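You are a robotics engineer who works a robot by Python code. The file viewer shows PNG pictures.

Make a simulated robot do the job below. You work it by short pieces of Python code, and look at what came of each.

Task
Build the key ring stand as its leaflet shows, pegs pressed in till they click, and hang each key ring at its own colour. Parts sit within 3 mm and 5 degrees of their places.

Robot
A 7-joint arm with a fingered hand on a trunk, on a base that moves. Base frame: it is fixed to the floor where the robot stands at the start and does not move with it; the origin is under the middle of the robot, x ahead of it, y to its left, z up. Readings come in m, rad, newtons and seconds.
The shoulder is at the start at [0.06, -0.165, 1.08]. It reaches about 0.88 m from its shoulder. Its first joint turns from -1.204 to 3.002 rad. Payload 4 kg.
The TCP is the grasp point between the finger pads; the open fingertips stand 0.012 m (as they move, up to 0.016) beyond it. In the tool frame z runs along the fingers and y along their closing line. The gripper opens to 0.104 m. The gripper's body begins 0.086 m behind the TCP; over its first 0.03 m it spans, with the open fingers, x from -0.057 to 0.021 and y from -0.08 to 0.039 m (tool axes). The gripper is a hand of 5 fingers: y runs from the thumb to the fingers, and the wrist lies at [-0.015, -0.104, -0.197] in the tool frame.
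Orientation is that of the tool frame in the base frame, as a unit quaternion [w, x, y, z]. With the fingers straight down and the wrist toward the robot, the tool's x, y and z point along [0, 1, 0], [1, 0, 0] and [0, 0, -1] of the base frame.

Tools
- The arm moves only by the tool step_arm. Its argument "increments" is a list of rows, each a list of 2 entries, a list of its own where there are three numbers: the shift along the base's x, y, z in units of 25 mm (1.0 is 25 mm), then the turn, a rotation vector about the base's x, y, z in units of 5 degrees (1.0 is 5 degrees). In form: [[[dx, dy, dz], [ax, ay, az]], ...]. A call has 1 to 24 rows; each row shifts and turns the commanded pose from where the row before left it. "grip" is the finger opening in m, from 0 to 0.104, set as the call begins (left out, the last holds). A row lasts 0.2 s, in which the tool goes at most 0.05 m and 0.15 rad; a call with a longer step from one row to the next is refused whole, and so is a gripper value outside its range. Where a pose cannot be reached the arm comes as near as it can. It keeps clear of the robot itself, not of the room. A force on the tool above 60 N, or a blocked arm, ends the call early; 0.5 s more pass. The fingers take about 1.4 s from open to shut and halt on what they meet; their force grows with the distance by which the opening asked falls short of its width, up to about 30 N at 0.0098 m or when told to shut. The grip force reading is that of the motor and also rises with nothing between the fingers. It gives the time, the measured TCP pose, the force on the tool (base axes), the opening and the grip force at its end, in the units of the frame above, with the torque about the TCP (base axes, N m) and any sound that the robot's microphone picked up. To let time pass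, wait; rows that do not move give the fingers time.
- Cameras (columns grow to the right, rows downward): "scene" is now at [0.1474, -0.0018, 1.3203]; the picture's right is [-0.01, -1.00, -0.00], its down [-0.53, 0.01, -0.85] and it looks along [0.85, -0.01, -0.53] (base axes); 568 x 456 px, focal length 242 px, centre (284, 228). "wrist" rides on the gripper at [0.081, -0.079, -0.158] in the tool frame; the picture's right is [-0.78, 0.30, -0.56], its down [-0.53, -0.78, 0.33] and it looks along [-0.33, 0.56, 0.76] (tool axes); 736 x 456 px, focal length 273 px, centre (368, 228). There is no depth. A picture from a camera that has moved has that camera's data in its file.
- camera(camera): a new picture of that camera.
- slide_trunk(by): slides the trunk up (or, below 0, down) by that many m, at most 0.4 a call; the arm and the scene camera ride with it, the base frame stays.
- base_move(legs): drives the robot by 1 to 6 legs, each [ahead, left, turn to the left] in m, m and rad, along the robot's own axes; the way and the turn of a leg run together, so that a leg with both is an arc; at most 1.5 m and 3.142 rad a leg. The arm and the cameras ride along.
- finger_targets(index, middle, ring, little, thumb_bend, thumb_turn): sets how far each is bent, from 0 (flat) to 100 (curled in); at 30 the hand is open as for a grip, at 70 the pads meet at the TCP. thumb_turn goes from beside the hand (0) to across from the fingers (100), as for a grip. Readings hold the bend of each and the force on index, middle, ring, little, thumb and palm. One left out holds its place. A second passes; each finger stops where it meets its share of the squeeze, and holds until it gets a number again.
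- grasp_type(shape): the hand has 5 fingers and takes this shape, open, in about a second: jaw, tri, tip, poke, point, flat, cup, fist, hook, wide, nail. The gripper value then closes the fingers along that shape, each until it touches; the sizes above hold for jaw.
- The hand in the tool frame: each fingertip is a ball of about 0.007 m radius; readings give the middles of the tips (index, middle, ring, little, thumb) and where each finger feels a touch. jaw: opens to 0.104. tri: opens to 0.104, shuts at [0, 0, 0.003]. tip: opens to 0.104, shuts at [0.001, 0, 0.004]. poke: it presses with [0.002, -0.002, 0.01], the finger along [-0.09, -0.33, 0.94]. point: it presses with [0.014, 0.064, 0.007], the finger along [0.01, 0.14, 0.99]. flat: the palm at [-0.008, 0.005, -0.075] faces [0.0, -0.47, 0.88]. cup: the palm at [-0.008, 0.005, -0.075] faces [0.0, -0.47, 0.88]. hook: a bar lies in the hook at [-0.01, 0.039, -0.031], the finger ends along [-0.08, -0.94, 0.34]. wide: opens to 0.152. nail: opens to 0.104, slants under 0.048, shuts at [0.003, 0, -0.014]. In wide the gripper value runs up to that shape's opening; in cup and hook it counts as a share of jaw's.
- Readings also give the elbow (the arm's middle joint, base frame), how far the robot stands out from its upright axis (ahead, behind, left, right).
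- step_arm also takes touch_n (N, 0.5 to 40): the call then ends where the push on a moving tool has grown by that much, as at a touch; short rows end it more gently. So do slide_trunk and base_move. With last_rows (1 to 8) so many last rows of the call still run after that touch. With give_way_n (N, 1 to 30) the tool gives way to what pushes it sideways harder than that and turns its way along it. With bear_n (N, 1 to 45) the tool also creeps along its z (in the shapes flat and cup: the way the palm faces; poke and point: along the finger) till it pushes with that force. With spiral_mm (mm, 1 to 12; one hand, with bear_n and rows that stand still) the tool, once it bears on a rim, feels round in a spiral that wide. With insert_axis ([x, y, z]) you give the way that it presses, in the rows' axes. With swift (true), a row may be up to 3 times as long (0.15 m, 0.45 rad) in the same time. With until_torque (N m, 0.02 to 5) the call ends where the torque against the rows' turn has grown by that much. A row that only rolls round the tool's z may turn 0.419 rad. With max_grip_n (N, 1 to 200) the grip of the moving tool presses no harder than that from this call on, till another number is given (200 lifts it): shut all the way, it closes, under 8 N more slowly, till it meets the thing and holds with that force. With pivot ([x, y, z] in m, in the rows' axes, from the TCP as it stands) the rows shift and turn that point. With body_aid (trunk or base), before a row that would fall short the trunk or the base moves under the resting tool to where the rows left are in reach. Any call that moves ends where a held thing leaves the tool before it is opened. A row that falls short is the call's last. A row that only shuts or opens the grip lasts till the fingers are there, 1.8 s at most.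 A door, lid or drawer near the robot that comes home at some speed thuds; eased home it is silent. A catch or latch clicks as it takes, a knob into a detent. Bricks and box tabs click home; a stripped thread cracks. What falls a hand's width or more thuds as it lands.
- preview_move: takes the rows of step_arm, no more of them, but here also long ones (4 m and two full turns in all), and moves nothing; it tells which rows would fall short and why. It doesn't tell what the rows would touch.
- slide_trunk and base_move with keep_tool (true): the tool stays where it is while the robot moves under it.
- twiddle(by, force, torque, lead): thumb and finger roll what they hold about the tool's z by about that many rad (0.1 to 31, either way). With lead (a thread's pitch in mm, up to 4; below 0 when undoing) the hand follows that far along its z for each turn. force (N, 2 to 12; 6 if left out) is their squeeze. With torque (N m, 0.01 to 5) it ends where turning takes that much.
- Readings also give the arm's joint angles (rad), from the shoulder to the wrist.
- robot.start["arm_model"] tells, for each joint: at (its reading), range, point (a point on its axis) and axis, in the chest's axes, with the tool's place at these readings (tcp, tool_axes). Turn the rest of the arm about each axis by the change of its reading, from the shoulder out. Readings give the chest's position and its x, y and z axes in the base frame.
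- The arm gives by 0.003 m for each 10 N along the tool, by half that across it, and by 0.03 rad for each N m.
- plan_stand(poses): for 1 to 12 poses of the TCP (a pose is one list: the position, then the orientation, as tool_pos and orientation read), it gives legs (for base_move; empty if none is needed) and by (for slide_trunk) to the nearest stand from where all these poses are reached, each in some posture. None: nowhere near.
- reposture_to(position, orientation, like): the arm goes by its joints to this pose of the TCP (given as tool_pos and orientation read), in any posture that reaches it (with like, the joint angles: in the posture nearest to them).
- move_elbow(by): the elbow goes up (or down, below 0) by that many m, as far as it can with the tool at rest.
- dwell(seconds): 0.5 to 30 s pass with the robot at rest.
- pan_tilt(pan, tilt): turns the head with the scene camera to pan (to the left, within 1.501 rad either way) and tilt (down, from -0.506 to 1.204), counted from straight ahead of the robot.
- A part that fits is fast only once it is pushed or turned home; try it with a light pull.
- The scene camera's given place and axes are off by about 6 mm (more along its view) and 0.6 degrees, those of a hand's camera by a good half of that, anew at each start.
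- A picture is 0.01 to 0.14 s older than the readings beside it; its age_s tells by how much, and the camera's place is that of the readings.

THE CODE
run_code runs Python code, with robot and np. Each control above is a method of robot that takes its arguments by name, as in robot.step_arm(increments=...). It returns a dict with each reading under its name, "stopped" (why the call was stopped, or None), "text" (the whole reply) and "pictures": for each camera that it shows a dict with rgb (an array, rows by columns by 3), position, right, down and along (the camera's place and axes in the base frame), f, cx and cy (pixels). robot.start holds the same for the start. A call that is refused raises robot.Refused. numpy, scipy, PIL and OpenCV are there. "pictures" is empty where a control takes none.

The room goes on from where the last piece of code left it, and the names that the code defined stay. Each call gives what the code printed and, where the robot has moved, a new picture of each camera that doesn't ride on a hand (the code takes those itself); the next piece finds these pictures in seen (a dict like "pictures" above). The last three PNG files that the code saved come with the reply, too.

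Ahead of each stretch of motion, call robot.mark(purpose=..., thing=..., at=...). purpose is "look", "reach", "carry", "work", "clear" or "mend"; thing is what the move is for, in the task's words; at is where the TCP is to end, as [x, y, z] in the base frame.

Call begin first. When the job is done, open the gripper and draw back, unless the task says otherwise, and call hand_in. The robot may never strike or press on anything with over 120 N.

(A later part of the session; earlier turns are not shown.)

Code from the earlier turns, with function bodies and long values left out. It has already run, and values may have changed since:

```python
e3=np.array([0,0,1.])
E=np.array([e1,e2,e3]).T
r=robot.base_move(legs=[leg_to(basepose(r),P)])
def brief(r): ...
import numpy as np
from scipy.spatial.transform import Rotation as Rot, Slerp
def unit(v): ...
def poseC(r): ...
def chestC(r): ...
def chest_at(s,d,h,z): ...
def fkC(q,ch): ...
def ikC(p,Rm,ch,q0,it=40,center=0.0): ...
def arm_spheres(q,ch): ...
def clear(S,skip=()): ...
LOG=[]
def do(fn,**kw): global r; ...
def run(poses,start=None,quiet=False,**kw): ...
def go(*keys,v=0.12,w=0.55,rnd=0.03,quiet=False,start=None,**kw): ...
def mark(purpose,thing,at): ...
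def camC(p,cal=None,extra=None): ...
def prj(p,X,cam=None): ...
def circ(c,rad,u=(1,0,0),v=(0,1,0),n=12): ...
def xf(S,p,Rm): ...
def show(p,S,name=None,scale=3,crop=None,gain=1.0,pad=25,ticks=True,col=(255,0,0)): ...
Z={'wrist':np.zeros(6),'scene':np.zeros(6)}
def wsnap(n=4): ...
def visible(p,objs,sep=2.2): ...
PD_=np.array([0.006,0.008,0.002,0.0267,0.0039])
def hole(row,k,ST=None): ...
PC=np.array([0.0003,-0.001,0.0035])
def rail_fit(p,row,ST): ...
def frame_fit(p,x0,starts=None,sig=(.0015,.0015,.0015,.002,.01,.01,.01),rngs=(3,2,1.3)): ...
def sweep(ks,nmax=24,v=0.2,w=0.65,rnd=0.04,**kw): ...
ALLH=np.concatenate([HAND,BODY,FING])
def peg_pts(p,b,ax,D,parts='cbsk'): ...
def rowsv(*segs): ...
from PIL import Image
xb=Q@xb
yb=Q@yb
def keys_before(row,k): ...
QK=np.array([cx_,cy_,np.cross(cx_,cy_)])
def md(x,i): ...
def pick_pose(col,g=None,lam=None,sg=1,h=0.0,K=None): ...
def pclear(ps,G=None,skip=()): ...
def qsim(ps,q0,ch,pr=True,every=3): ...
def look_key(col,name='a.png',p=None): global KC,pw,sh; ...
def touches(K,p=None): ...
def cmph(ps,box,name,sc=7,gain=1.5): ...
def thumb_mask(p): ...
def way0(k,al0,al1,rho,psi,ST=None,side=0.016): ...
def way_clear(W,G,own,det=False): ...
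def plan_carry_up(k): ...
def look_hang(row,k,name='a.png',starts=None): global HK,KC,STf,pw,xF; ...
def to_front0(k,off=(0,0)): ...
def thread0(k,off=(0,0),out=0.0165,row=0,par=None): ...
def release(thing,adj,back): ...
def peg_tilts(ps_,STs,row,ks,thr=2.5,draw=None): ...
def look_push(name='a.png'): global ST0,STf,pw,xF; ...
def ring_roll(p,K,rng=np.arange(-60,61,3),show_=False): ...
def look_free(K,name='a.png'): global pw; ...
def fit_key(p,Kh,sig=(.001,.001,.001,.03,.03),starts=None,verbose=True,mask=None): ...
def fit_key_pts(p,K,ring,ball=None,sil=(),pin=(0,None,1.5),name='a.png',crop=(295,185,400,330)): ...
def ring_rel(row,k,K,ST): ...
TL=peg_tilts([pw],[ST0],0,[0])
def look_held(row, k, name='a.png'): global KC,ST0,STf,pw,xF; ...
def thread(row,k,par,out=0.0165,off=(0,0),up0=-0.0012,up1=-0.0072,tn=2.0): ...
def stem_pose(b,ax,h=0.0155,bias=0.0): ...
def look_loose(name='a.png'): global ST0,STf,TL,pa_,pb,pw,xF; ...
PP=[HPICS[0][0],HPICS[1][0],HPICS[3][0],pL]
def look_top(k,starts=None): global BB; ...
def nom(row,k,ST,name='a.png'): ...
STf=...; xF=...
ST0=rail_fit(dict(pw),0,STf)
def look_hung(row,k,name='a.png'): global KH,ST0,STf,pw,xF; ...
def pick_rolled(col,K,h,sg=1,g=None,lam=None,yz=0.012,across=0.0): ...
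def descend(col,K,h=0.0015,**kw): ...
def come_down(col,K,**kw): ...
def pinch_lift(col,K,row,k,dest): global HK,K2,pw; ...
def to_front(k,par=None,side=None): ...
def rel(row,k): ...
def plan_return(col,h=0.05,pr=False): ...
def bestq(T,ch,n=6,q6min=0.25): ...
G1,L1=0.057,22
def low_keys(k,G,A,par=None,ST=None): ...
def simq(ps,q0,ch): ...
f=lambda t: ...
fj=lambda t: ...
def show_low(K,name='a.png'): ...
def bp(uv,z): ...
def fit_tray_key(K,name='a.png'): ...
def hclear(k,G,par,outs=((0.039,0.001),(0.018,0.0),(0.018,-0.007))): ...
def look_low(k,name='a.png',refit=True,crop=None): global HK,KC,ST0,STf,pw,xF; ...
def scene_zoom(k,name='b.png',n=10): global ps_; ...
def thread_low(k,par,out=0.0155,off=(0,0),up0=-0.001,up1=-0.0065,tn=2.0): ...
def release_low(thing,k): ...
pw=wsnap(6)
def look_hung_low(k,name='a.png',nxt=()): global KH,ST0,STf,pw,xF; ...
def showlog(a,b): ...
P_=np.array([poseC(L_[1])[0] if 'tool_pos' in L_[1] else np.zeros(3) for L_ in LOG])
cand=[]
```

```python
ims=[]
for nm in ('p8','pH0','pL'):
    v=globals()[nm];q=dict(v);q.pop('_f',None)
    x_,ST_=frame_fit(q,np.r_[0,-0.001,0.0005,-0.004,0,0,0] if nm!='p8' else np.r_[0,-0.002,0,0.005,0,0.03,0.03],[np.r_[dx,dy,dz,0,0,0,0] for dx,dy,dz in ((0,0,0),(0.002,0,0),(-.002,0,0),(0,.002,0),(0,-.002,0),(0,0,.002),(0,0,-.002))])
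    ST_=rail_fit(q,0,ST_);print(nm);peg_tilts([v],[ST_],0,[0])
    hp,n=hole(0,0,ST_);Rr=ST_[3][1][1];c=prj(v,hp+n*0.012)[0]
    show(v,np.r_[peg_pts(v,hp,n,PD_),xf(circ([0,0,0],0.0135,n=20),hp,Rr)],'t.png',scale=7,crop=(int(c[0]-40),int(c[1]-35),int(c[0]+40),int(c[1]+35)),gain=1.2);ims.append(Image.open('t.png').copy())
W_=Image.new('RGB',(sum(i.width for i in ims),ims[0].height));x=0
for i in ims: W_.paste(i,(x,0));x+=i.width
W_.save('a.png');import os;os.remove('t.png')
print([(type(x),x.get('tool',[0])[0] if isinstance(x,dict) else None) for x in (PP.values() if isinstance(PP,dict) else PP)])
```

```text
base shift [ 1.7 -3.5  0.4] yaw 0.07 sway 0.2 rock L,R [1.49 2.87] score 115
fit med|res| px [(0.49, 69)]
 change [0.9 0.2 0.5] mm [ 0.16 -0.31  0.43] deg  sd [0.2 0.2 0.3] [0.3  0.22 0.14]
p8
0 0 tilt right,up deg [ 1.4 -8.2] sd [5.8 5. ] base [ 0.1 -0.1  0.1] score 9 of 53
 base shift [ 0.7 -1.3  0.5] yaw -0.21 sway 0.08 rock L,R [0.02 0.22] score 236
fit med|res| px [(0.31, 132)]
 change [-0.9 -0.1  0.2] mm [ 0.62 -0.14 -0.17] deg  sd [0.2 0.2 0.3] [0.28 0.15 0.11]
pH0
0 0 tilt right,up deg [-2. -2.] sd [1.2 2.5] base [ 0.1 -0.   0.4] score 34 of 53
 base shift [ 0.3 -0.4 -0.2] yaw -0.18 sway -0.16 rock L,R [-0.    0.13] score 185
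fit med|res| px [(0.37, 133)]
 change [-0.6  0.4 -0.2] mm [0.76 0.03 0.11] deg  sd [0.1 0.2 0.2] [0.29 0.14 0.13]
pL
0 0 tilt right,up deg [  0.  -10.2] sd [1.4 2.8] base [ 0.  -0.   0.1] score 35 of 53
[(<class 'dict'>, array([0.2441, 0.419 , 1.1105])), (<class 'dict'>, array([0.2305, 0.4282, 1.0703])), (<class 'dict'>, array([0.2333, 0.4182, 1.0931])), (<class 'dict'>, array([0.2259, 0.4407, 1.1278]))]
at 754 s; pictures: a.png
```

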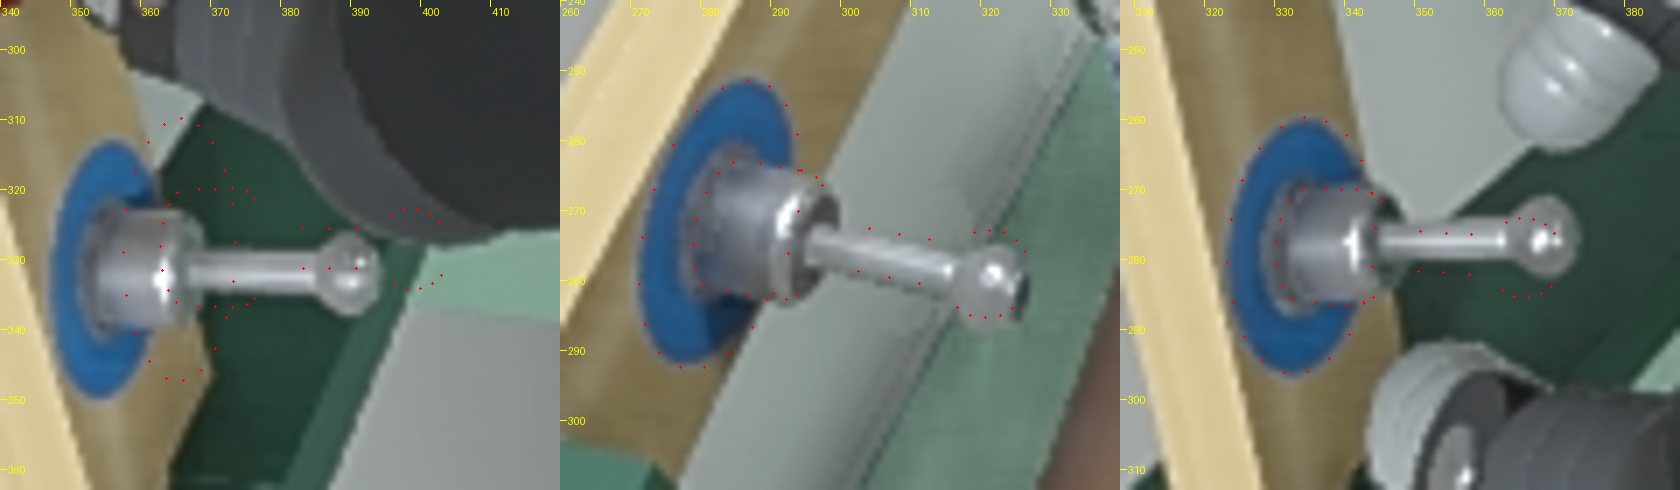

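```python
def peg_grasp(k,phi,beta,out=0.0185,ST=None,back=0.0):
    hp,n=hole(1,k,ST);x_=unit(np.cross(e3,n));u=np.cross(n,x_);p_,b_=np.radians(phi),np.radians(beta)
    y=-x_*np.cos(p_)+u*np.sin(p_);z=-n*np.cos(b_)-(x_*np.sin(p_)+u*np.cos(p_))*np.sin(b_);R_=np.array([np.cross(y,z),y,z]).T@QK
    return hp+n*(out+back)-R_@PC,R_
ALLH0=ALLH.copy()
def narrow(w):
    global ALLH
    ALLH=ALLH0.copy();d=(0.024-w)/2
    for i in range(24,34): ALLH[i,1]-=d*np.clip((ALLH[i,2]+0.075)/0.079,0,1)
    for i in range(34,41): ALLH[i,1]+=d*np.clip((ALLH[i,2]+0.1)/0.103,0,1)
    ALLH=np.r_[ALLH,[[0,ALLH[34,1]-0.002,0.009,0.004],[0,ALLH[24,1]+0.001,0.009,0.004]]]
narrow(0.013);keys_before(1,1)
for phi in (25,35,45,55,65):
    for beta in (18,24,30):
        Ts=[peg_grasp(3,phi,beta,back=b) for b in (0.03,0,-0.008)];c=pclear(Ts,skip=('bp3',))
        q,e=ikC(Ts[1][0],Ts[1][1],chestC(r),np.array([0.86,0.4,-0.95,1.5,-1.7,0.65,1.9]))
        print(phi,beta,[(a[0],a[1],a[2]) for a in c],'arm',clear(arm_spheres(q,chestC(r))),q.round(2),round(fkC(q,chestC(r))[2][3][2],3))
```

```text
25 18 [(0.014, 'leaflet', 2), (0.009, 'lowrail', 47), (0.001, 'lowrail', 47)] arm (0.024, 'counter') [ 0.71  0.26 -0.8   1.56 -2.38  0.25  2.04] 0.967
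25 24 [(0.018, 'leaflet', 2), (0.009, 'lowrail', 47), (0.001, 'lowrail', 47)] arm (0.042, 'counter') [ 0.78  0.3  -0.84  1.56 -2.26  0.31  2.07] 0.985
25 30 [(0.021, 'leaflet', 12), (0.009, 'PR0', 35), (0.001, 'lowrail', 47)] arm (0.054, 'leaflet') [ 0.85  0.33 -0.88  1.54 -2.11  0.37  2.07] 1.004
35 18 [(0.022, 'leaflet', 2), (0.009, 'lowrail', 47), (0.001, 'lowrail', 47)] arm (0.018, 'counter') [ 0.68  0.26 -0.81  1.53 -2.19  0.08  1.96] 0.961
35 24 [(0.023, 'leaflet', 12), (0.009, 'lowrail', 47), (0.001, 'lowrail', 47)] arm (0.034, 'counter') [ 0.74  0.3  -0.84  1.52 -2.01  0.15  1.92] 0.977
35 30 [(0.022, 'leaflet', 12), (0.009, 'lowrail', 47), (0.001, 'lowrail', 47)] arm (0.048, 'counter') [ 0.8   0.32 -0.86  1.51 -1.82  0.22  1.85] 0.991
45 18 [(0.027, 'leaflet', 1), (0.009, 'lowrail', 47), (0.001, 'lowrail', 47)] arm (0.036, 'counter') [ 0.75  0.32 -0.98  1.48 -1.9  -0.19  1.9 ] 0.979
45 24 [(0.025, 'leaflet', 12), (0.009, 'lowrail', 47), (0.001, 'lowrail', 47)] arm (0.056, 'rings') [ 0.88  0.39 -1.13  1.48 -1.81 -0.2   2.02] 1.013
45 30 [(0.022, 'leaflet', 12), (0.009, 'lowrail', 47), (0.001, 'lowrail', 47)] arm (0.013, 'counter') [ 0.66  0.22 -0.68  1.47 -1.36  0.26  1.33] 0.956
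55 18 [(0.019, 'rings', 0), (0.009, 'lowrail', 47), (0.001, 'lowrail', 47)] arm (0.023, 'rings') [ 0.77  0.31 -1.05  1.43 -1.96 -0.39  2.1 ] 0.981
55 24 [(0.029, 'leaflet', 12), (0.009, 'lowrail', 47), (0.001, 'lowrail', 47)] arm (-0.019, 'counter') [ 0.45 -0.09 -0.31  1.43 -1.33  0.45  0.97] 0.914
55 30 [(0.024, 'leaflet', 12), (0.009, 'lowrail', 47), (0.001, 'lowrail', 47)] arm (-0.014, 'counter') [ 0.53  0.05 -0.45  1.41 -1.19  0.4   1.07] 0.927
65 18 [(-0.002, 'rings', 0), (-0.002, 'rings', 0), (-0.002, 'rings', 0)] arm (-0.017, 'counter') [ 0.37 -0.33 -0.08  1.37 -1.2   0.57  0.65] 0.918
65 24 [(0.006, 'rings', 0), (0.006, 'rings', 0), (0.001, 'lowrail', 47)] arm (-0.024, 'counter') [ 0.41 -0.19 -0.2   1.37 -1.13  0.52  0.79] 0.913
65 30 [(0.013, 'rings', 0), (0.009, 'lowrail', 47), (0.001, 'lowrail', 47)] arm (-0.019, 'counter') [ 0.47 -0.09 -0.29  1.35 -1.07  0.52  0.91] 0.917
at 754 s; pictures: none, as the robot has not moved
```

```python
B=poseC(r)
for phi,beta in ((22,28),(18,30),(15,32)):
    T1=peg_grasp(3,phi,beta,back=0.026);T0=peg_grasp(3,phi,beta)
    mid=Rot.from_rotvec(Rot.from_matrix(T1[1]@B[1].T).as_rotvec()*0.45).as_matrix()@B[1]
    KK=[(B[0]+xb*0.05-yb*0.004+e3*0.004,B[1]),(np.array([0.352,0.368,1.005]),mid),T1]
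    ps=sweep(KK,v=0.10,w=0.45,rnd=0.02);print(phi,beta,len(ps),sorted(pclear(ps))[:5],pclear([T0],skip=('bp3',)));Q=qsim(ps+[T0],r['joint angles'],chestC(r),every=4)
```

```text
check: n 11 arm (0.019, 'leaflet', 0) hand (0.013, 'rings', 3) ikerr 0.0 jmargin 0.49 q end [ 0.7   0.26 -0.72  1.66 -2.28  0.53  2.02] elbow [0.741 0.011 0.966]
22 28 11 [(0.008, 'bp3', 34, 9), (0.008, 'bp3', 34, 10), (0.009, 'bp3', 34, 8), (0.012, 'key10', 48, 0), (0.013, 'rings', 12, 3)] [(0.009, 'PR0', 35, 0)]
   0 [ 0.87  0.09 -0.97  1.25 -1.67  0.53  1.06] e 0.0001 elb [0.68 0.05 1.  ] clr 0.019
   4 [ 0.83  0.26 -0.92  1.45 -1.71  0.51  1.25] e 0.0000 elb [0.74 0.04 0.99] clr 0.042
   8 [ 0.74  0.29 -0.78  1.63 -2.15  0.49  1.88] e 0.0000 elb [0.75 0.02 0.98] clr 0.033
   11 [ 0.76  0.24 -0.74  1.55 -2.18  0.49  1.94] e 0.0000 elb [0.74 0.03 0.98] clr 0.037
check: n 11 arm (0.019, 'leaflet', 0) hand (0.014, 'rings', 3) ikerr 0.0 jmargin 0.49 q end [ 0.76  0.28 -0.75  1.66 -2.29  0.6   2.07] elbow [0.746 0.024 0.98 ]
18 30 11 [(0.008, 'bp3', 34, 9), (0.008, 'bp3', 34, 10), (0.009, 'bp3', 34, 8), (0.012, 'key10', 48, 0), (0.014, 'rings', 12, 3)] [(0.009, 'PR0', 35, 0)]
   0 [ 0.87  0.09 -0.97  1.25 -1.67  0.53  1.06] e 0.0000 elb [0.68 0.05 1.  ] clr 0.019
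   4 [ 0.84  0.26 -0.93  1.44 -1.72  0.53  1.26] e 0.0000 elb [0.74 0.04 1.  ] clr 0.04
   8 [ 0.78  0.3  -0.81  1.63 -2.17  0.55  1.92] e 0.0000 elb [0.75 0.03 0.99] clr 0.041
   11 [ 0.81  0.25 -0.77  1.55 -2.2   0.56  1.99] e 0.0000 elb [0.74 0.04 0.99] clr 0.043
check: n 11 arm (0.019, 'leaflet', 0) hand (0.013, 'leaflet', 9) ikerr 0.0 jmargin 0.49 q end [ 0.81  0.29 -0.79  1.65 -2.29  0.66  2.11] elbow [0.749 0.034 0.992]
15 32 11 [(0.008, 'bp3', 34, 8), (0.008, 'bp3', 34, 9), (0.008, 'bp3', 34, 10), (0.012, 'key10', 48, 0), (0.014, 'rings', 12, 3)] [(0.009, 'PR0', 35, 0)]
   0 [ 0.87  0.09 -0.97  1.25 -1.67  0.53  1.06] e 0.0000 elb [0.68 0.05 1.  ] clr 0.019
   4 [ 0.85  0.26 -0.94  1.44 -1.73  0.53  1.27] e 0.0000 elb [0.74 0.04 1.  ] clr 0.039
   8 [ 0.82  0.3  -0.83  1.62 -2.18  0.61  1.96] e 0.0000 elb [0.75 0.04 1.  ] clr 0.038
   11 [ 0.86  0.26 -0.79  1.54 -2.21  0.62  2.02] e 0.0000 elb [0.74 0.05 1.  ] clr 0.04
at 754 s; pictures: none, as the robot has not moved
```

```python
PHI,BETA=19,29
T1=peg_grasp(3,PHI,BETA,back=0.026);T0=peg_grasp(3,PHI,BETA)
q=np.array(r['joint angles']);B=poseC(r)
for z in np.linspace(1.211,1.27,5): ch=chest_at(0.502,-0.2756,90.3,z);q,e=ikC(B[0],B[1],ch,q)
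print(q.round(2),clear(arm_spheres(q,ch)))
mark('reach','brass peg at orange (pull check)',T0[0])
do('slide_trunk',by=0.06,keep_tool=True);brief(r)
B=poseC(r);mid=Rot.from_rotvec(Rot.from_matrix(T1[1]@B[1].T).as_rotvec()*0.4).as_matrix()@B[1]
KK=[(B[0]+xb*0.05-yb*0.004+e3*0.008,B[1]),(np.array([0.352,0.366,1.005]),mid),T1]
ps=sweep(KK,v=0.10,w=0.45,rnd=0.02);print(len(ps),sorted(pclear(ps))[:5]);Q=qsim(ps+[T0],r['joint angles'],chestC(r),every=4)
```

```text
[ 0.78  0.03 -0.93  1.11 -1.53  0.52  0.77] (0.009, 'leaflet')
stopped None | tcpC [0.2535 0.3682 0.9609] F [-0.4412 -0.6445 -0.1   ] M [ 0.0165  0.0151 -0.02  ] w 0.0228 gf 0.0
  axesC [ 0.134 -0.294 -0.946] [-0.853 -0.52   0.041] [-0.504  0.802 -0.321] q [0.78, 0.028, -0.932, 1.11, -1.539, 0.515, 0.773]
  ff [0.1, 0.0, 0.0, 0.1, 0.0, 0.1] bend [59.0, 93.0, 95.0, 96.0, 61.0, 100.0] baseC [ 0.5018 -0.2756] 90.3 chestz 1.2722 elbowC [0.6592 0.03   1.0371]
check: n 11 arm (0.014, 'leaflet', 0) hand (0.015, 'rings', 3) ikerr 0.0 jmargin 0.44 q end [ 0.66  0.27 -0.77  1.58 -2.21  0.45  1.9 ] elbow [ 0.744 -0.001  1.018]
11 [(0.008, 'bp3', 34, 9), (0.008, 'bp3', 34, 10), (0.009, 'bp3', 34, 8), (0.011, 'key10', 48, 0), (0.014, 'bp3', 34, 7)]
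   0 [ 0.78  0.04 -0.92  1.11 -1.53  0.52  0.76] e 0.0001 elb [0.66 0.03 1.04] clr 0.014
   4 [ 0.75  0.23 -0.91  1.34 -1.57  0.5   0.98] e 0.0000 elb [0.73 0.02 1.03] clr 0.041
   8 [ 0.7   0.3  -0.84  1.54 -2.05  0.41  1.72] e 0.0001 elb [0.75 0.01 1.03] clr 0.042
   11 [ 0.72  0.25 -0.8   1.47 -2.1   0.42  1.8 ] e 0.0001 elb [0.74 0.02 1.03] clr 0.044
at 755 s; pictures: scene
```

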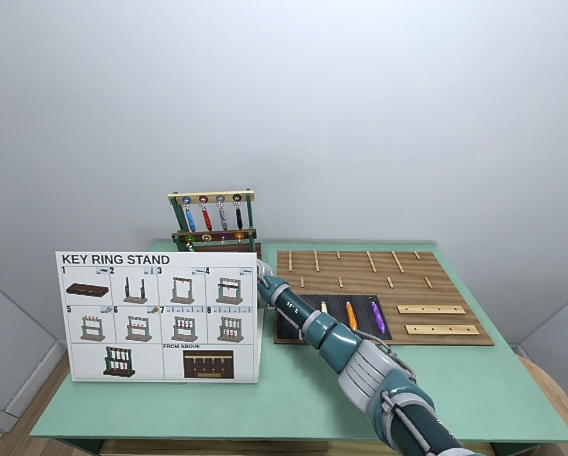

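```python
run(ps,grip=0.014)
def look_peg(k,name='a.png',ks=None,start=None):
    global pw,xF,STf,ST0,TL
    pw=wsnap(6);q=dict(pw)
    xF,STf=frame_fit(q,np.r_[0,-0.001,0.0005,-0.004,0,0,0] if start is None else start,[np.r_[dx,dy,dz,0,0,0,0] for dx,dy,dz in ((0,0,0),(0.002,0,0),(-.002,0,0),(0,.002,0),(0,-.002,0),(0,0,.002),(0,0,-.002))])
    ST0=rail_fit(q,1,STf);TL=peg_tilts([pw],[ST0],1,ks or [k]);hp,n=hole(1,k,ST0);Rr=ST0[4][1][1]
    Tp=pw['tips'][[0,4]]@pw['tool'][1].T+pw['tool'][0];print(' tips vs hole',((Tp-hp)@Rr*1000).round(1).tolist(),'PC',(Rr.T@(pw['tool'][0]+pw['tool'][1]@PC-hp)*1000).round(1))
    S2=[]
    for j in range(4):
        h_,n_=hole(1,j,ST0);S2+=[peg_pts(pw,h_,n_,PD_),xf(circ([0,0,0],0.0135,n=24),h_,Rr)]
    V=visible(q,ST0);S2+=[xf(M['E'][V[j]],*T) for j,(M,T) in enumerate(ST0)]
    S2=np.concatenate(S2);cam=camC(pw,Z);S2=S2[(S2[:,:3]-cam[0])@cam[1][:,2]>0.03]
    show(pw,S2,name,scale=6,crop=(270,180,440,360),gain=1.4)
look_peg(3,ks=[1,2,3])
Image.fromarray(np.clip(pw['rgb']*1.3,0,255).astype(np.uint8)).resize((1472,912),Image.LANCZOS).save('b.png')
```

```text
stopped None | tcpC [0.3764 0.3728 1.0375] F [ 0.2469 -0.138  -0.6   ] M [-0.0069 -0.0123  0.    ] w 0.0142 gf 0.1
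  axesC [-0.258 -0.514 -0.818] [-0.922 -0.122  0.368] [-0.289  0.849 -0.442] q [0.627, 0.244, -0.726, 1.595, -2.218, 0.489, 1.862]
  ff [0.0, 0.1, 0.0, 0.0, 0.0, 0.0] bend [64.0, 93.0, 95.0, 96.0, 65.0, 100.0] baseC [ 0.5018 -0.2756] 90.3 chestz 1.2737 elbowC [ 0.7334 -0.0086  1.0128]
  >> joints allow a turn about the tool's z of: [0.873, -4.363]
 base shift [-0.4 -0.5  1.4] yaw -0.24 sway 0.18 rock L,R [ 0.12 -0.09] score 164
fit med|res| px [(0.34, 76)]
 change [0.  0.1 0. ] mm [0.03 0.14 0.3 ] deg  sd [0.3 0.5 0.1] [0.34 0.1  0.24]
1 1 tilt right,up deg [-1.3 -1.7] sd [1.8 0.8] base [ 0.1 -0.1 -0.2] score 32 of 53
1 2 tilt right,up deg [ 0.8 -0.7] sd [1.2 0.8] base [-0.1 -0.1  0.2] score 26 of 53
1 3 tilt right,up deg [0. 0.] sd [8.6 8.6] base [0. 0. 0.] score 2 of 53
 tips vs hole [[-14.2, 8.7, 45.9], [12.4, -1.8, 45.7]] PC [-0.6  3.3 45.6]
at 758 s; pictures: scene, a.png, b.png
```

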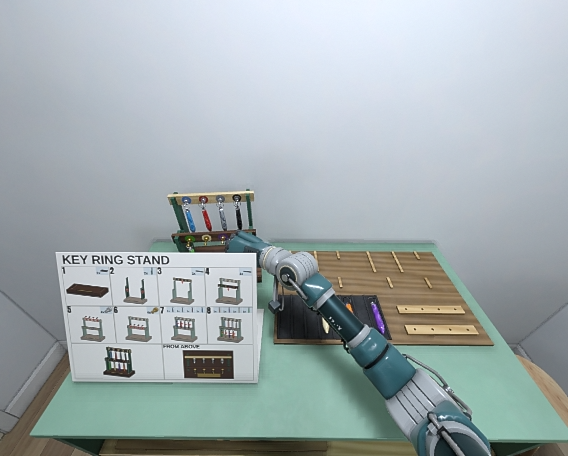

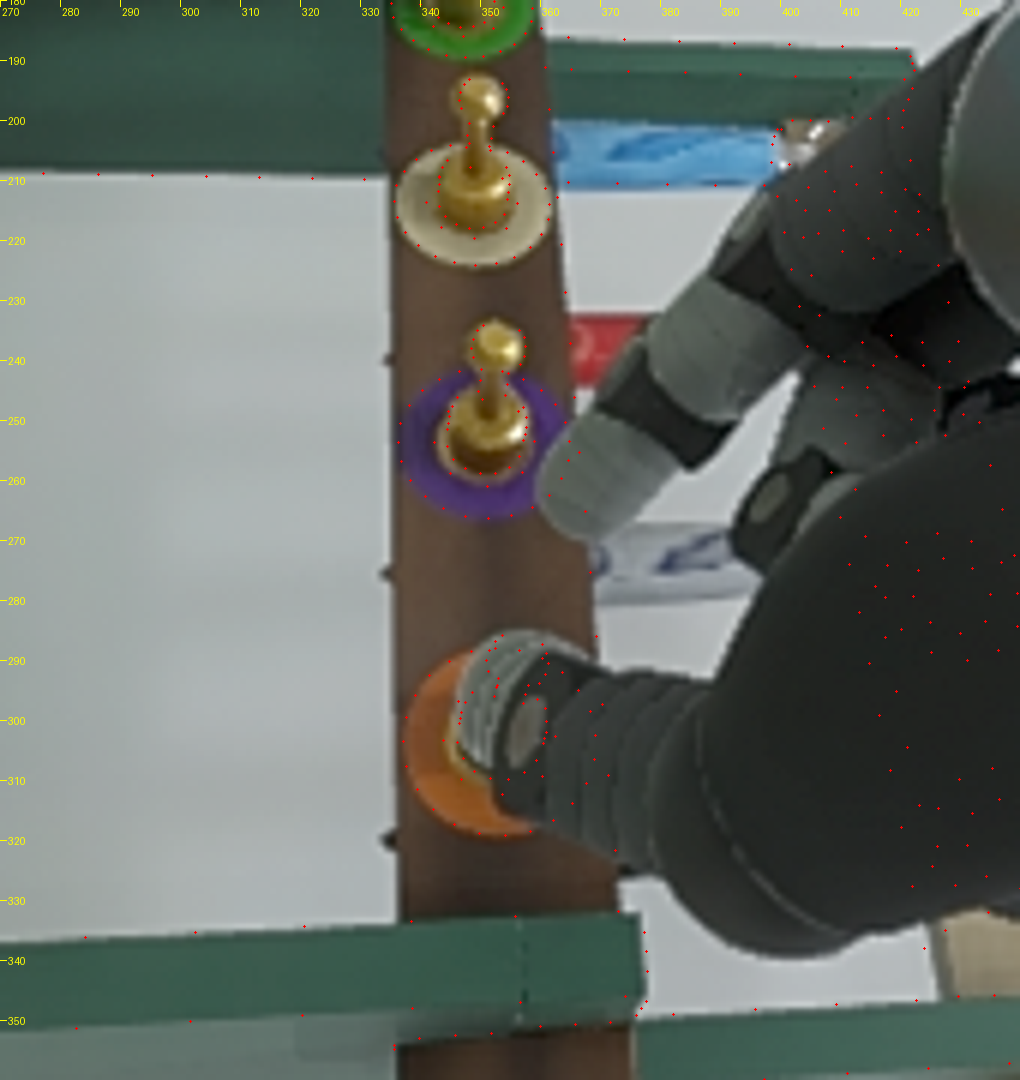

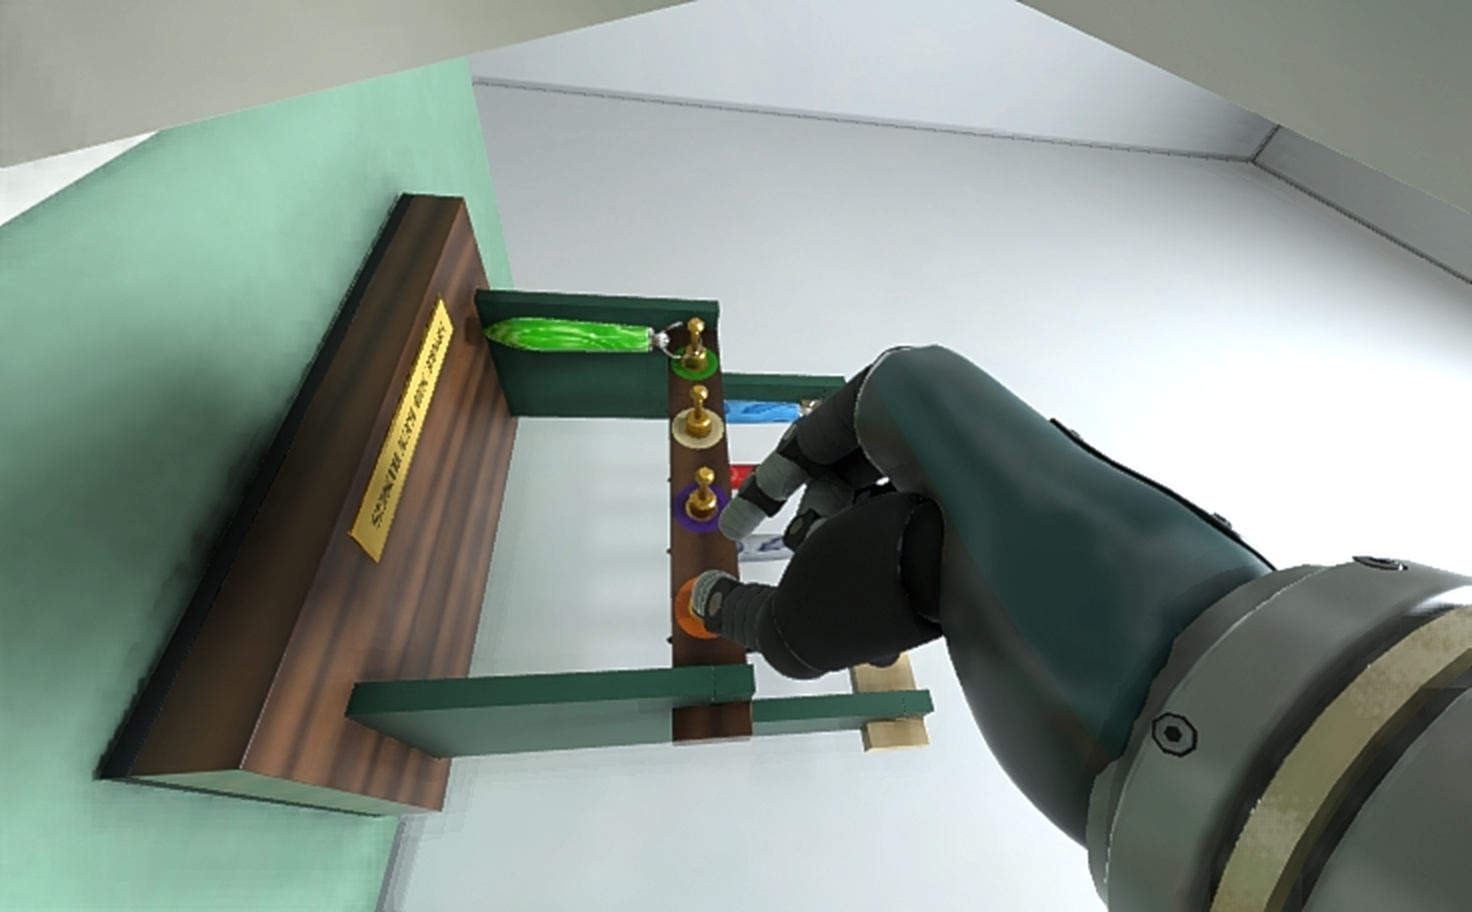

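```python
peg_tilts([pw],[ST0],1,[0])
go(peg_grasp(3,PHI,BETA,ST=ST0,back=0.018),peg_grasp(3,PHI,BETA,ST=ST0),start=pw['tool'],v=0.025,w=0.2,rnd=0.003,quiet=True,touch_n=2.2);brief(r)
look_peg(3,ks=[3])
```

```text
1 0 tilt right,up deg [-1.2 -3.7] sd [2.2 0.9] base [ 0.   0.1 -0.1] score 32 of 53
stopped None | tcpC [0.3734 0.4022 1.0343] F [0.5083 0.0399 0.5   ] M [-0.0247  0.0138 -0.03  ] w 0.0142 gf 0.0
  axesC [-0.257 -0.512 -0.819] [-0.922 -0.123  0.366] [-0.289  0.85  -0.441] q [0.7, 0.23, -0.757, 1.47, -2.089, 0.442, 1.759]
  ff [0.0, 0.0, 0.0, 0.0, 0.1, 0.0] bend [64.0, 93.0, 95.0, 96.0, 65.0, 100.0] baseC [ 0.5019 -0.2756] 90.3 chestz 1.2737 elbowC [0.7324 0.0125 1.0264]
  >> joints allow a turn about the tool's z of: [0.873, -4.363]
 base shift [-0.3  1.8  0.9] yaw -0.01 sway 0.08 rock L,R [ 0.11 -0.28] score 169
fit med|res| px [(0.26, 84)]
 change [-0.   0.3 -0.1] mm [ 0.08 -0.1   0.03] deg  sd [0.3 0.4 0.1] [0.33 0.1  0.2 ]
1 3 tilt right,up deg [ 1.6 -1.2] sd [1.6 1. ] base [-0.   0.   0.1] score 14 of 53
 tips vs hole [[-14.3, 5.3, 17.9], [12.2, -5.4, 17.6]] PC [-0.8 -0.2 17.5]
at 760 s; pictures: scene, a.png
```

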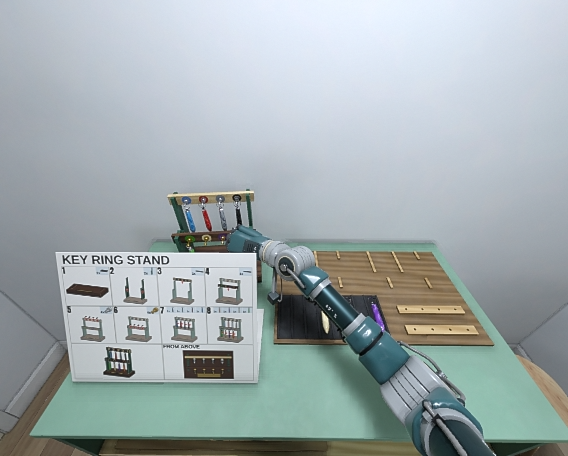

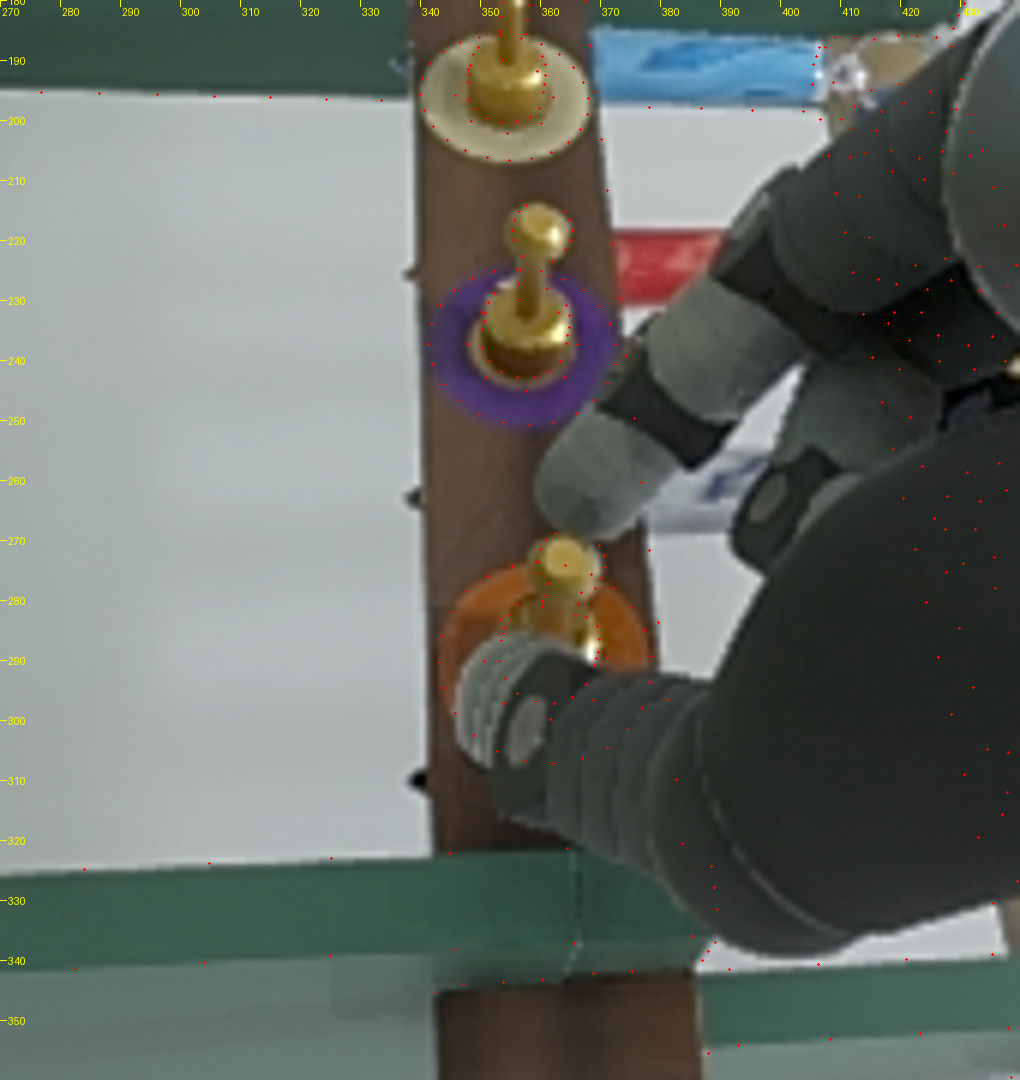

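```python
hp,n3=hole(1,3,ST0);x3=unit(np.cross(e3,n3))
mark('work','brass peg at orange (pull check)',poseC(r)[0]+n3*0.008)
do('step_arm',increments=rowsv((x3*0.0005,1),(np.zeros(3),1)),grip=0.0,max_grip_n=4.5)
do('step_arm',increments=rowsv((np.zeros(3),2)),grip=0.0,max_grip_n=4.5);brief(r)
def Frel(): 
    f=r.get('mean force') or r['ft_force'];f=E.T@np.array(f);return np.array([f@x3,f[2],f@n3]).round(1)
print(Frel())
do('step_arm',increments=rowsv((n3*0.008,4),(np.zeros(3),3)),touch_n=5.0);brief(r);print(Frel())
look_peg(3,ks=[3],start=np.r_[0,0,0.0005,-0.002,0,-0.01,-0.02])
```

```text
stopped None | tcpC [0.3737 0.4018 1.0341] F [-0.4956 -0.452  -0.3   ] M [-0.0343  0.0111 -0.01  ] w 0.0001 gf 4.0
  axesC [-0.257 -0.515 -0.818] [-0.922 -0.122  0.367] [-0.288  0.849 -0.444] q [0.698, 0.23, -0.757, 1.471, -2.093, 0.443, 1.763]
  ff [3.8, 0.0, 0.0, 0.0, 3.8, 0.0] bend [67.0, 98.0, 99.0, 100.0, 70.0, 100.0] baseC [ 0.5018 -0.2756] 90.3 chestz 1.2737 elbowC [0.7288 0.0094 1.0257]
  >> mean force: [-0.17, -0.08, -0.38] | touch: [[0.0025, 0.0019, 0.0013], -, -, -, [0.0, -0.0024, 0.0043]] | joints allow a turn about the tool's z of: [0.873, -4.363]
[-0.2 -0.4  0.1]
stopped None | tcpC [0.3763 0.3945 1.0348] F [-0.1124  4.437   1.    ] M [-0.0082  0.0289  0.02  ] w 0.0001 gf 4.3
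  axesC [-0.258 -0.511 -0.82 ] [-0.924 -0.119  0.364] [-0.284  0.852 -0.441] q [0.684, 0.243, -0.759, 1.508, -2.133, 0.447, 1.805]
  ff [5.3, 0.0, 0.0, 0.0, 5.3, 0.0] bend [66.0, 98.0, 100.0, 100.0, 70.0, 100.0] baseC [ 0.5019 -0.2755] 90.3 chestz 1.2703 elbowC [0.7328 0.0076 1.023 ]
  >> mean force: [0.78, 4.69, 0.4] | touch: [[0.0036, 0.0016, 0.0001], -, -, -, [0.001, -0.003, 0.0022]] | joints allow a turn about the tool's z of: [0.873, -4.363]
[-0.1  0.4 -4.8]
 base shift [-0.1 -1.   1.3] yaw -0.06 sway 0.12 rock L,R [-1.03 -2.21] score 168
fit med|res| px [(0.28, 81)]
 change [-0.4  0.2  0.1] mm [ 0.02 -0.07  0.19] deg  sd [0.3 0.4 0.1] [0.33 0.1  0.23]
1 3 tilt right,up deg [0. 0.] sd [8.6 8.6] base [0. 0. 0.] score 2 of 53
 tips vs hole [[-7.3, 0.4, 17.9], [8.6, -2.5, 18.4]] PC [ 0.7  0.1 18.1]
at 764 s; pictures: scene, a.png
```

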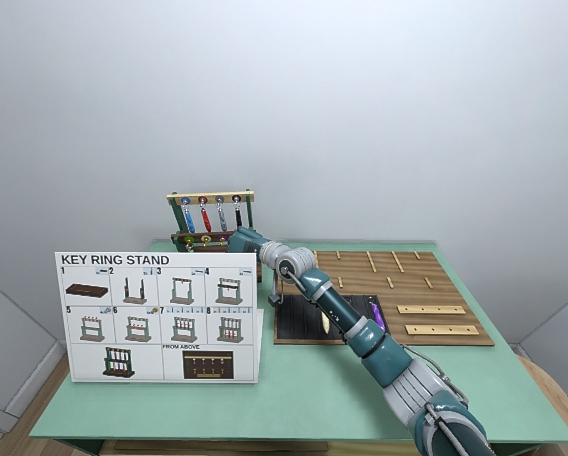

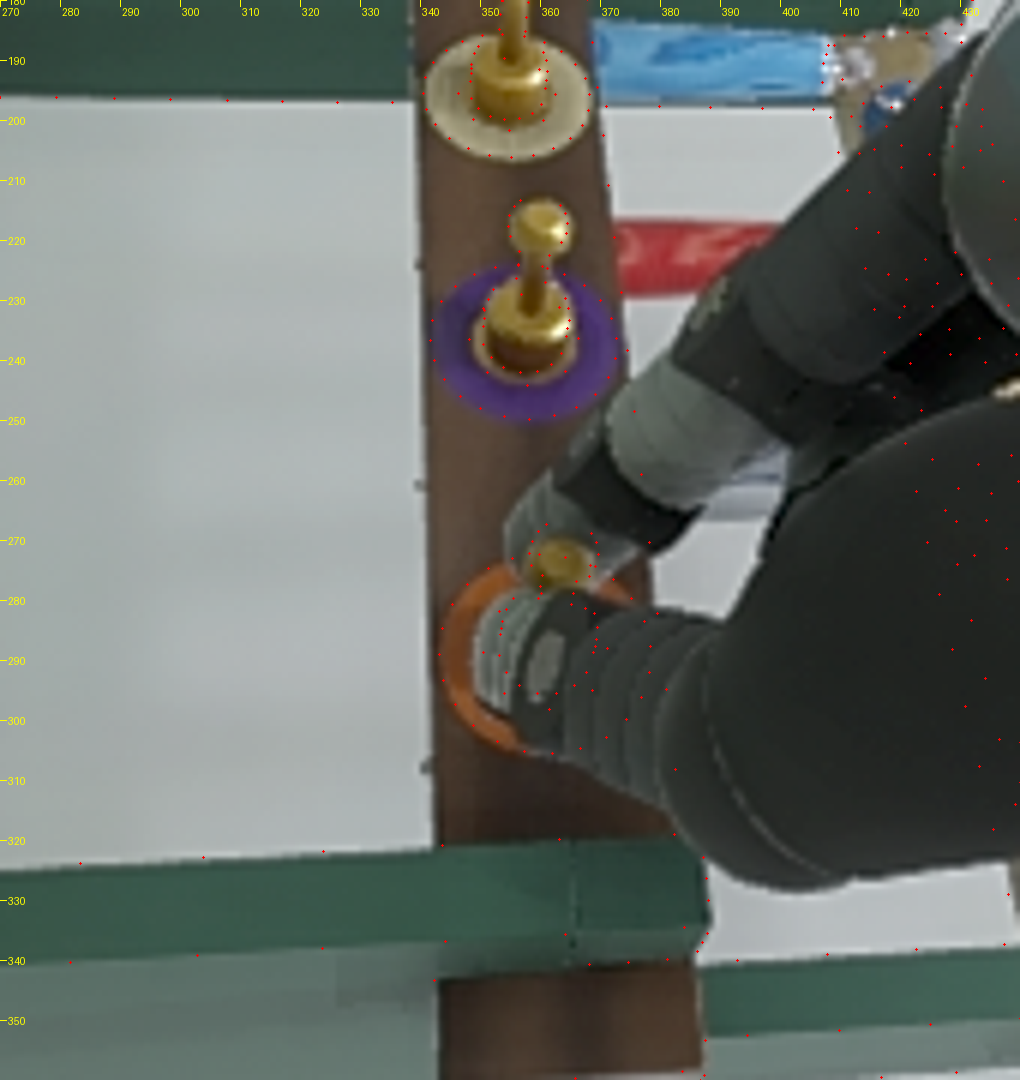

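```python
do('step_arm',increments=rowsv((-n3*0.0075,3),(np.zeros(3),2)));print(Frel())
mark('clear','brass peg at orange',poseC(r)[0]+n3*0.03)
do('step_arm',increments=rowsv((np.zeros(3),2),(n3*0.003,1),(n3*0.009,1),(n3*0.011,1),(n3*0.007-e3*0.002,1)),grip=0.015);brief(r)
look_peg(3,ks=[0,1,2,3])
def strip(name='b.png',ks=(0,1,2),sc=12):
    ims=[]
    for j in ks:
        hp,n=hole(1,j,ST0);Rr=ST0[4][1][1];c=prj(pw,hp+n*0.012)[0]
        show(pw,np.r_[peg_pts(pw,hp,n,PD_),xf(circ([0,0,0],0.0135,n=20),hp,Rr)],'t.png',scale=sc,crop=(int(c[0]-20),int(c[1]-24),int(c[0]+20),int(c[1]+24)),gain=1.5);ims.append(Image.open('t.png').copy())
    W_=Image.new('RGB',(sum(i.width for i in ims),ims[0].height));x=0
    for i in ims: W_.paste(i,(x,0));x+=i.width
    W_.save(name);os.remove('t.png')
strip()
```

```text
[-0.1  0.7 -1.7]
stopped None | tcpC [0.3767 0.3697 1.0323] F [ 0.6281 -1.4851 -0.6   ] M [-0.0412 -0.0013  0.    ] w 0.0164 gf 0.1
  axesC [-0.257 -0.515 -0.818] [-0.922 -0.122  0.367] [-0.288  0.849 -0.444] q [0.613, 0.25, -0.726, 1.599, -2.215, 0.48, 1.852]
  ff [0.0, 0.1, 0.1, 0.1, 0.0, 0.1] bend [64.0, 93.0, 95.0, 96.0, 63.0, 100.0] baseC [ 0.5018 -0.2756] 90.3 chestz 1.2715 elbowC [ 0.7378 -0.0108  1.0074]
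  >> joints allow a turn about the tool's z of: [0.873, -4.363]
 base shift [1.6 0.3 1.1] yaw -0.06 sway 0.08 rock L,R [ 0.03 -0.11] score 168
fit med|res| px [(0.26, 75)]
 change [-0.2  0.3  0. ] mm [ 0.06 -0.01  0.26] deg  sd [0.3 0.5 0.1] [0.34 0.1  0.26]
1 0 tilt right,up deg [ 0.9 -3. ] sd [1.9 0.8] base [-0.   0.1  0.1] score 34 of 53
1 1 tilt right,up deg [-0.9 -2.4] sd [1.7 0.8] base [ 0.1 -0.1 -0.1] score 34 of 53
1 2 tilt right,up deg [-0.6  0. ] sd [1.4 1. ] base [-0.1 -0.   0.2] score 19 of 53
1 3 tilt right,up deg [0. 0.] sd [8.6 8.6] base [0. 0. 0.] score 0 of 53
 tips vs hole [[-14.8, 3.1, 48.1], [13.2, -7.7, 48.4]] PC [-0.  -2.9 48.9]
at 767 s; pictures: scene, a.png, b.png
```

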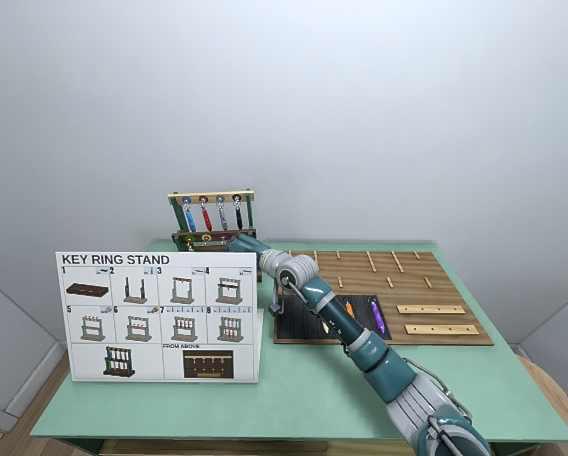

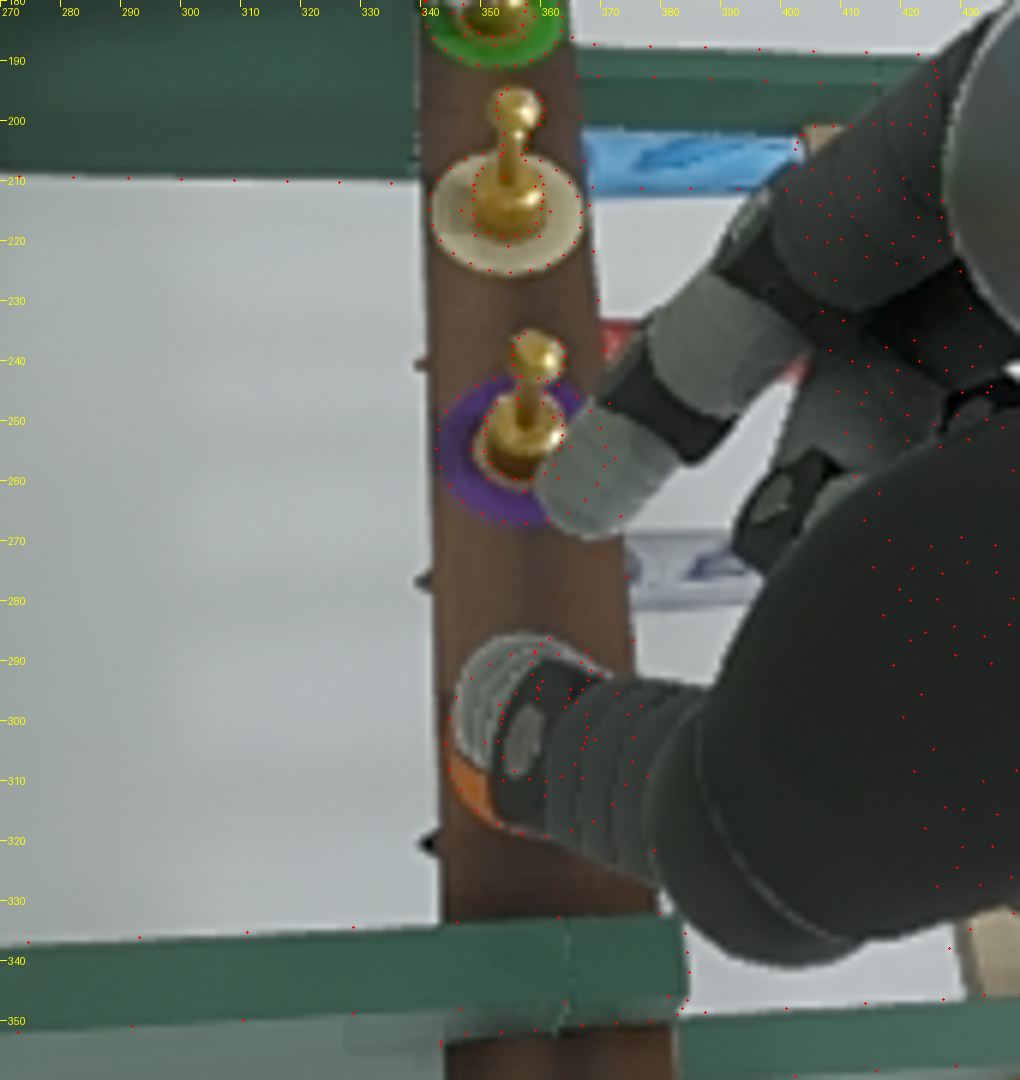

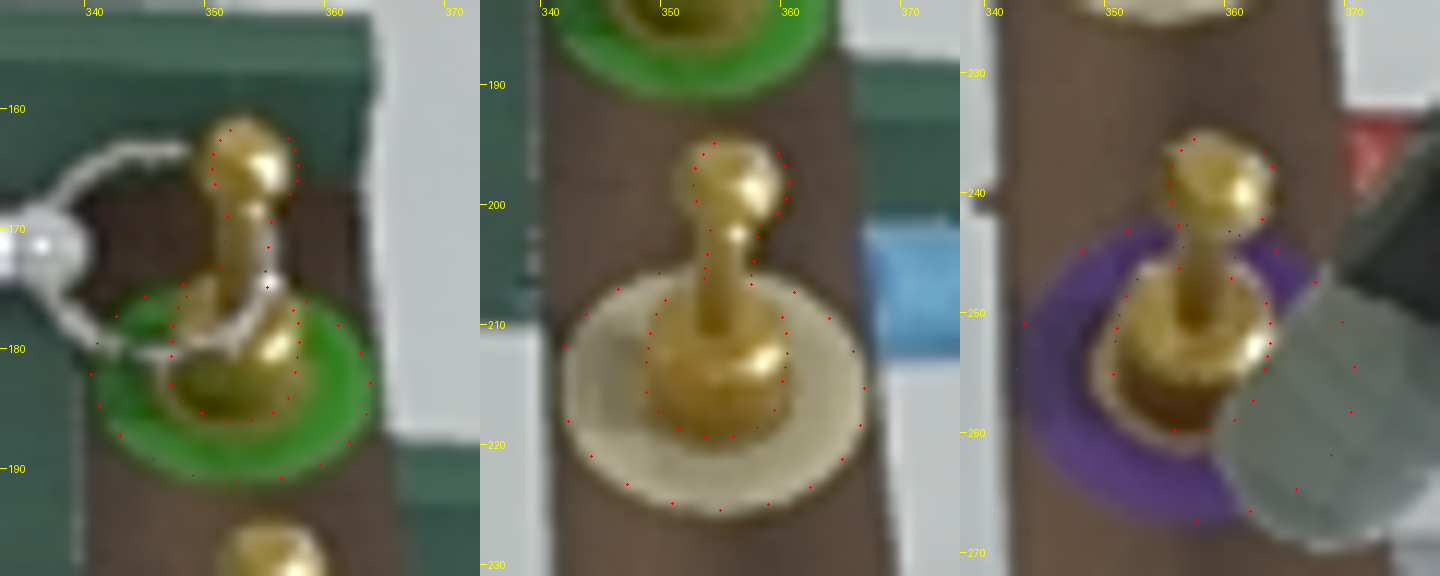

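```python
narrow(0.024);keys_before(1,1)
def to_tray_low(col,first=()):
    B=poseC(r);A=pick_pose(col,G1,L1,-1,h=0.045);rv=Rot.from_matrix(A[1]@B[1].T).as_rotvec();f=lambda t:Rot.from_rotvec(rv*t).as_matrix()@B[1]
    KK=list(first)+[(np.array([0.45,0.362,max(B[0][2],0.995)]),f(0.15)),(np.array([(0.45+A[0][0])/2+0.02,0.30,0.995]),f(0.65)),A]
    ps=sweep(KK,v=0.16,w=0.6);print(len(ps),sorted(pclear(ps))[:4]);simq(ps,r['joint angles'],chestC(r));return ps
ps=to_tray_low('cream')
if min(pclear(ps))[0]>0.006:
    mark('reach','cream key ring',pick_pose('cream',G1,L1,-1)[0]);run(ps,grip=0.0205,max_grip_n=3.5);K=look_key('cream')
```

```text
check: n 16 arm (0.048, 'leaflet', 0) hand (0.022, 'leaflet', 0) ikerr 0.0 jmargin 0.39 q end [ 0.92  0.61 -0.87  1.25 -1.37  1.62  2.23] elbow [0.85  0.022 1.107]
16 [(0.013, 'bp3', 48, 0), (0.014, 'bp3', 48, 1), (0.027, 'rings', 47, 15), (0.029, 'rings', 47, 14)]
   q end [ 0.87  0.57 -0.77  1.25 -1.45  1.68  2.24] elbow [0.84 0.02 1.09] ikerr 0.0001 min clr 0.048 min q6 0.50 margin 0.33 min elbow z 1.01
stopped None | tcpC [0.6154 0.2323 0.9491] F [0.5229 0.3558 0.2   ] M [0.   0.   0.02] w 0.0216 gf 0.1
  axesC [-0.011 -0.919  0.394] [-0.999  0.03   0.04 ] [-0.049 -0.393 -0.918] q [0.873, 0.583, -0.78, 1.271, -1.436, 1.667, 2.241]
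  ff [0.0, 0.0, 0.0, 0.0, 0.1, 0.0] bend [62.0, 93.0, 95.0, 96.0, 62.0, 100.0] baseC [ 0.5019 -0.2756] 90.3 chestz 1.2724 elbowC [0.8405 0.0167 1.0942]
  >> joints allow a turn about the tool's z of: [0.698, -1.047]
 tray shift [-0.6 -0.5 -0.7] sd [0.1 0.2 0.3] score 68 of 192 | own [0. 0.] -0.1 score 21 of 64
 tips in key frame (across, along, above) mm [[19.3, 55.6, 47.4], [-15.7, 55.0, 46.2]]
at 771 s; pictures: scene, a.png
```

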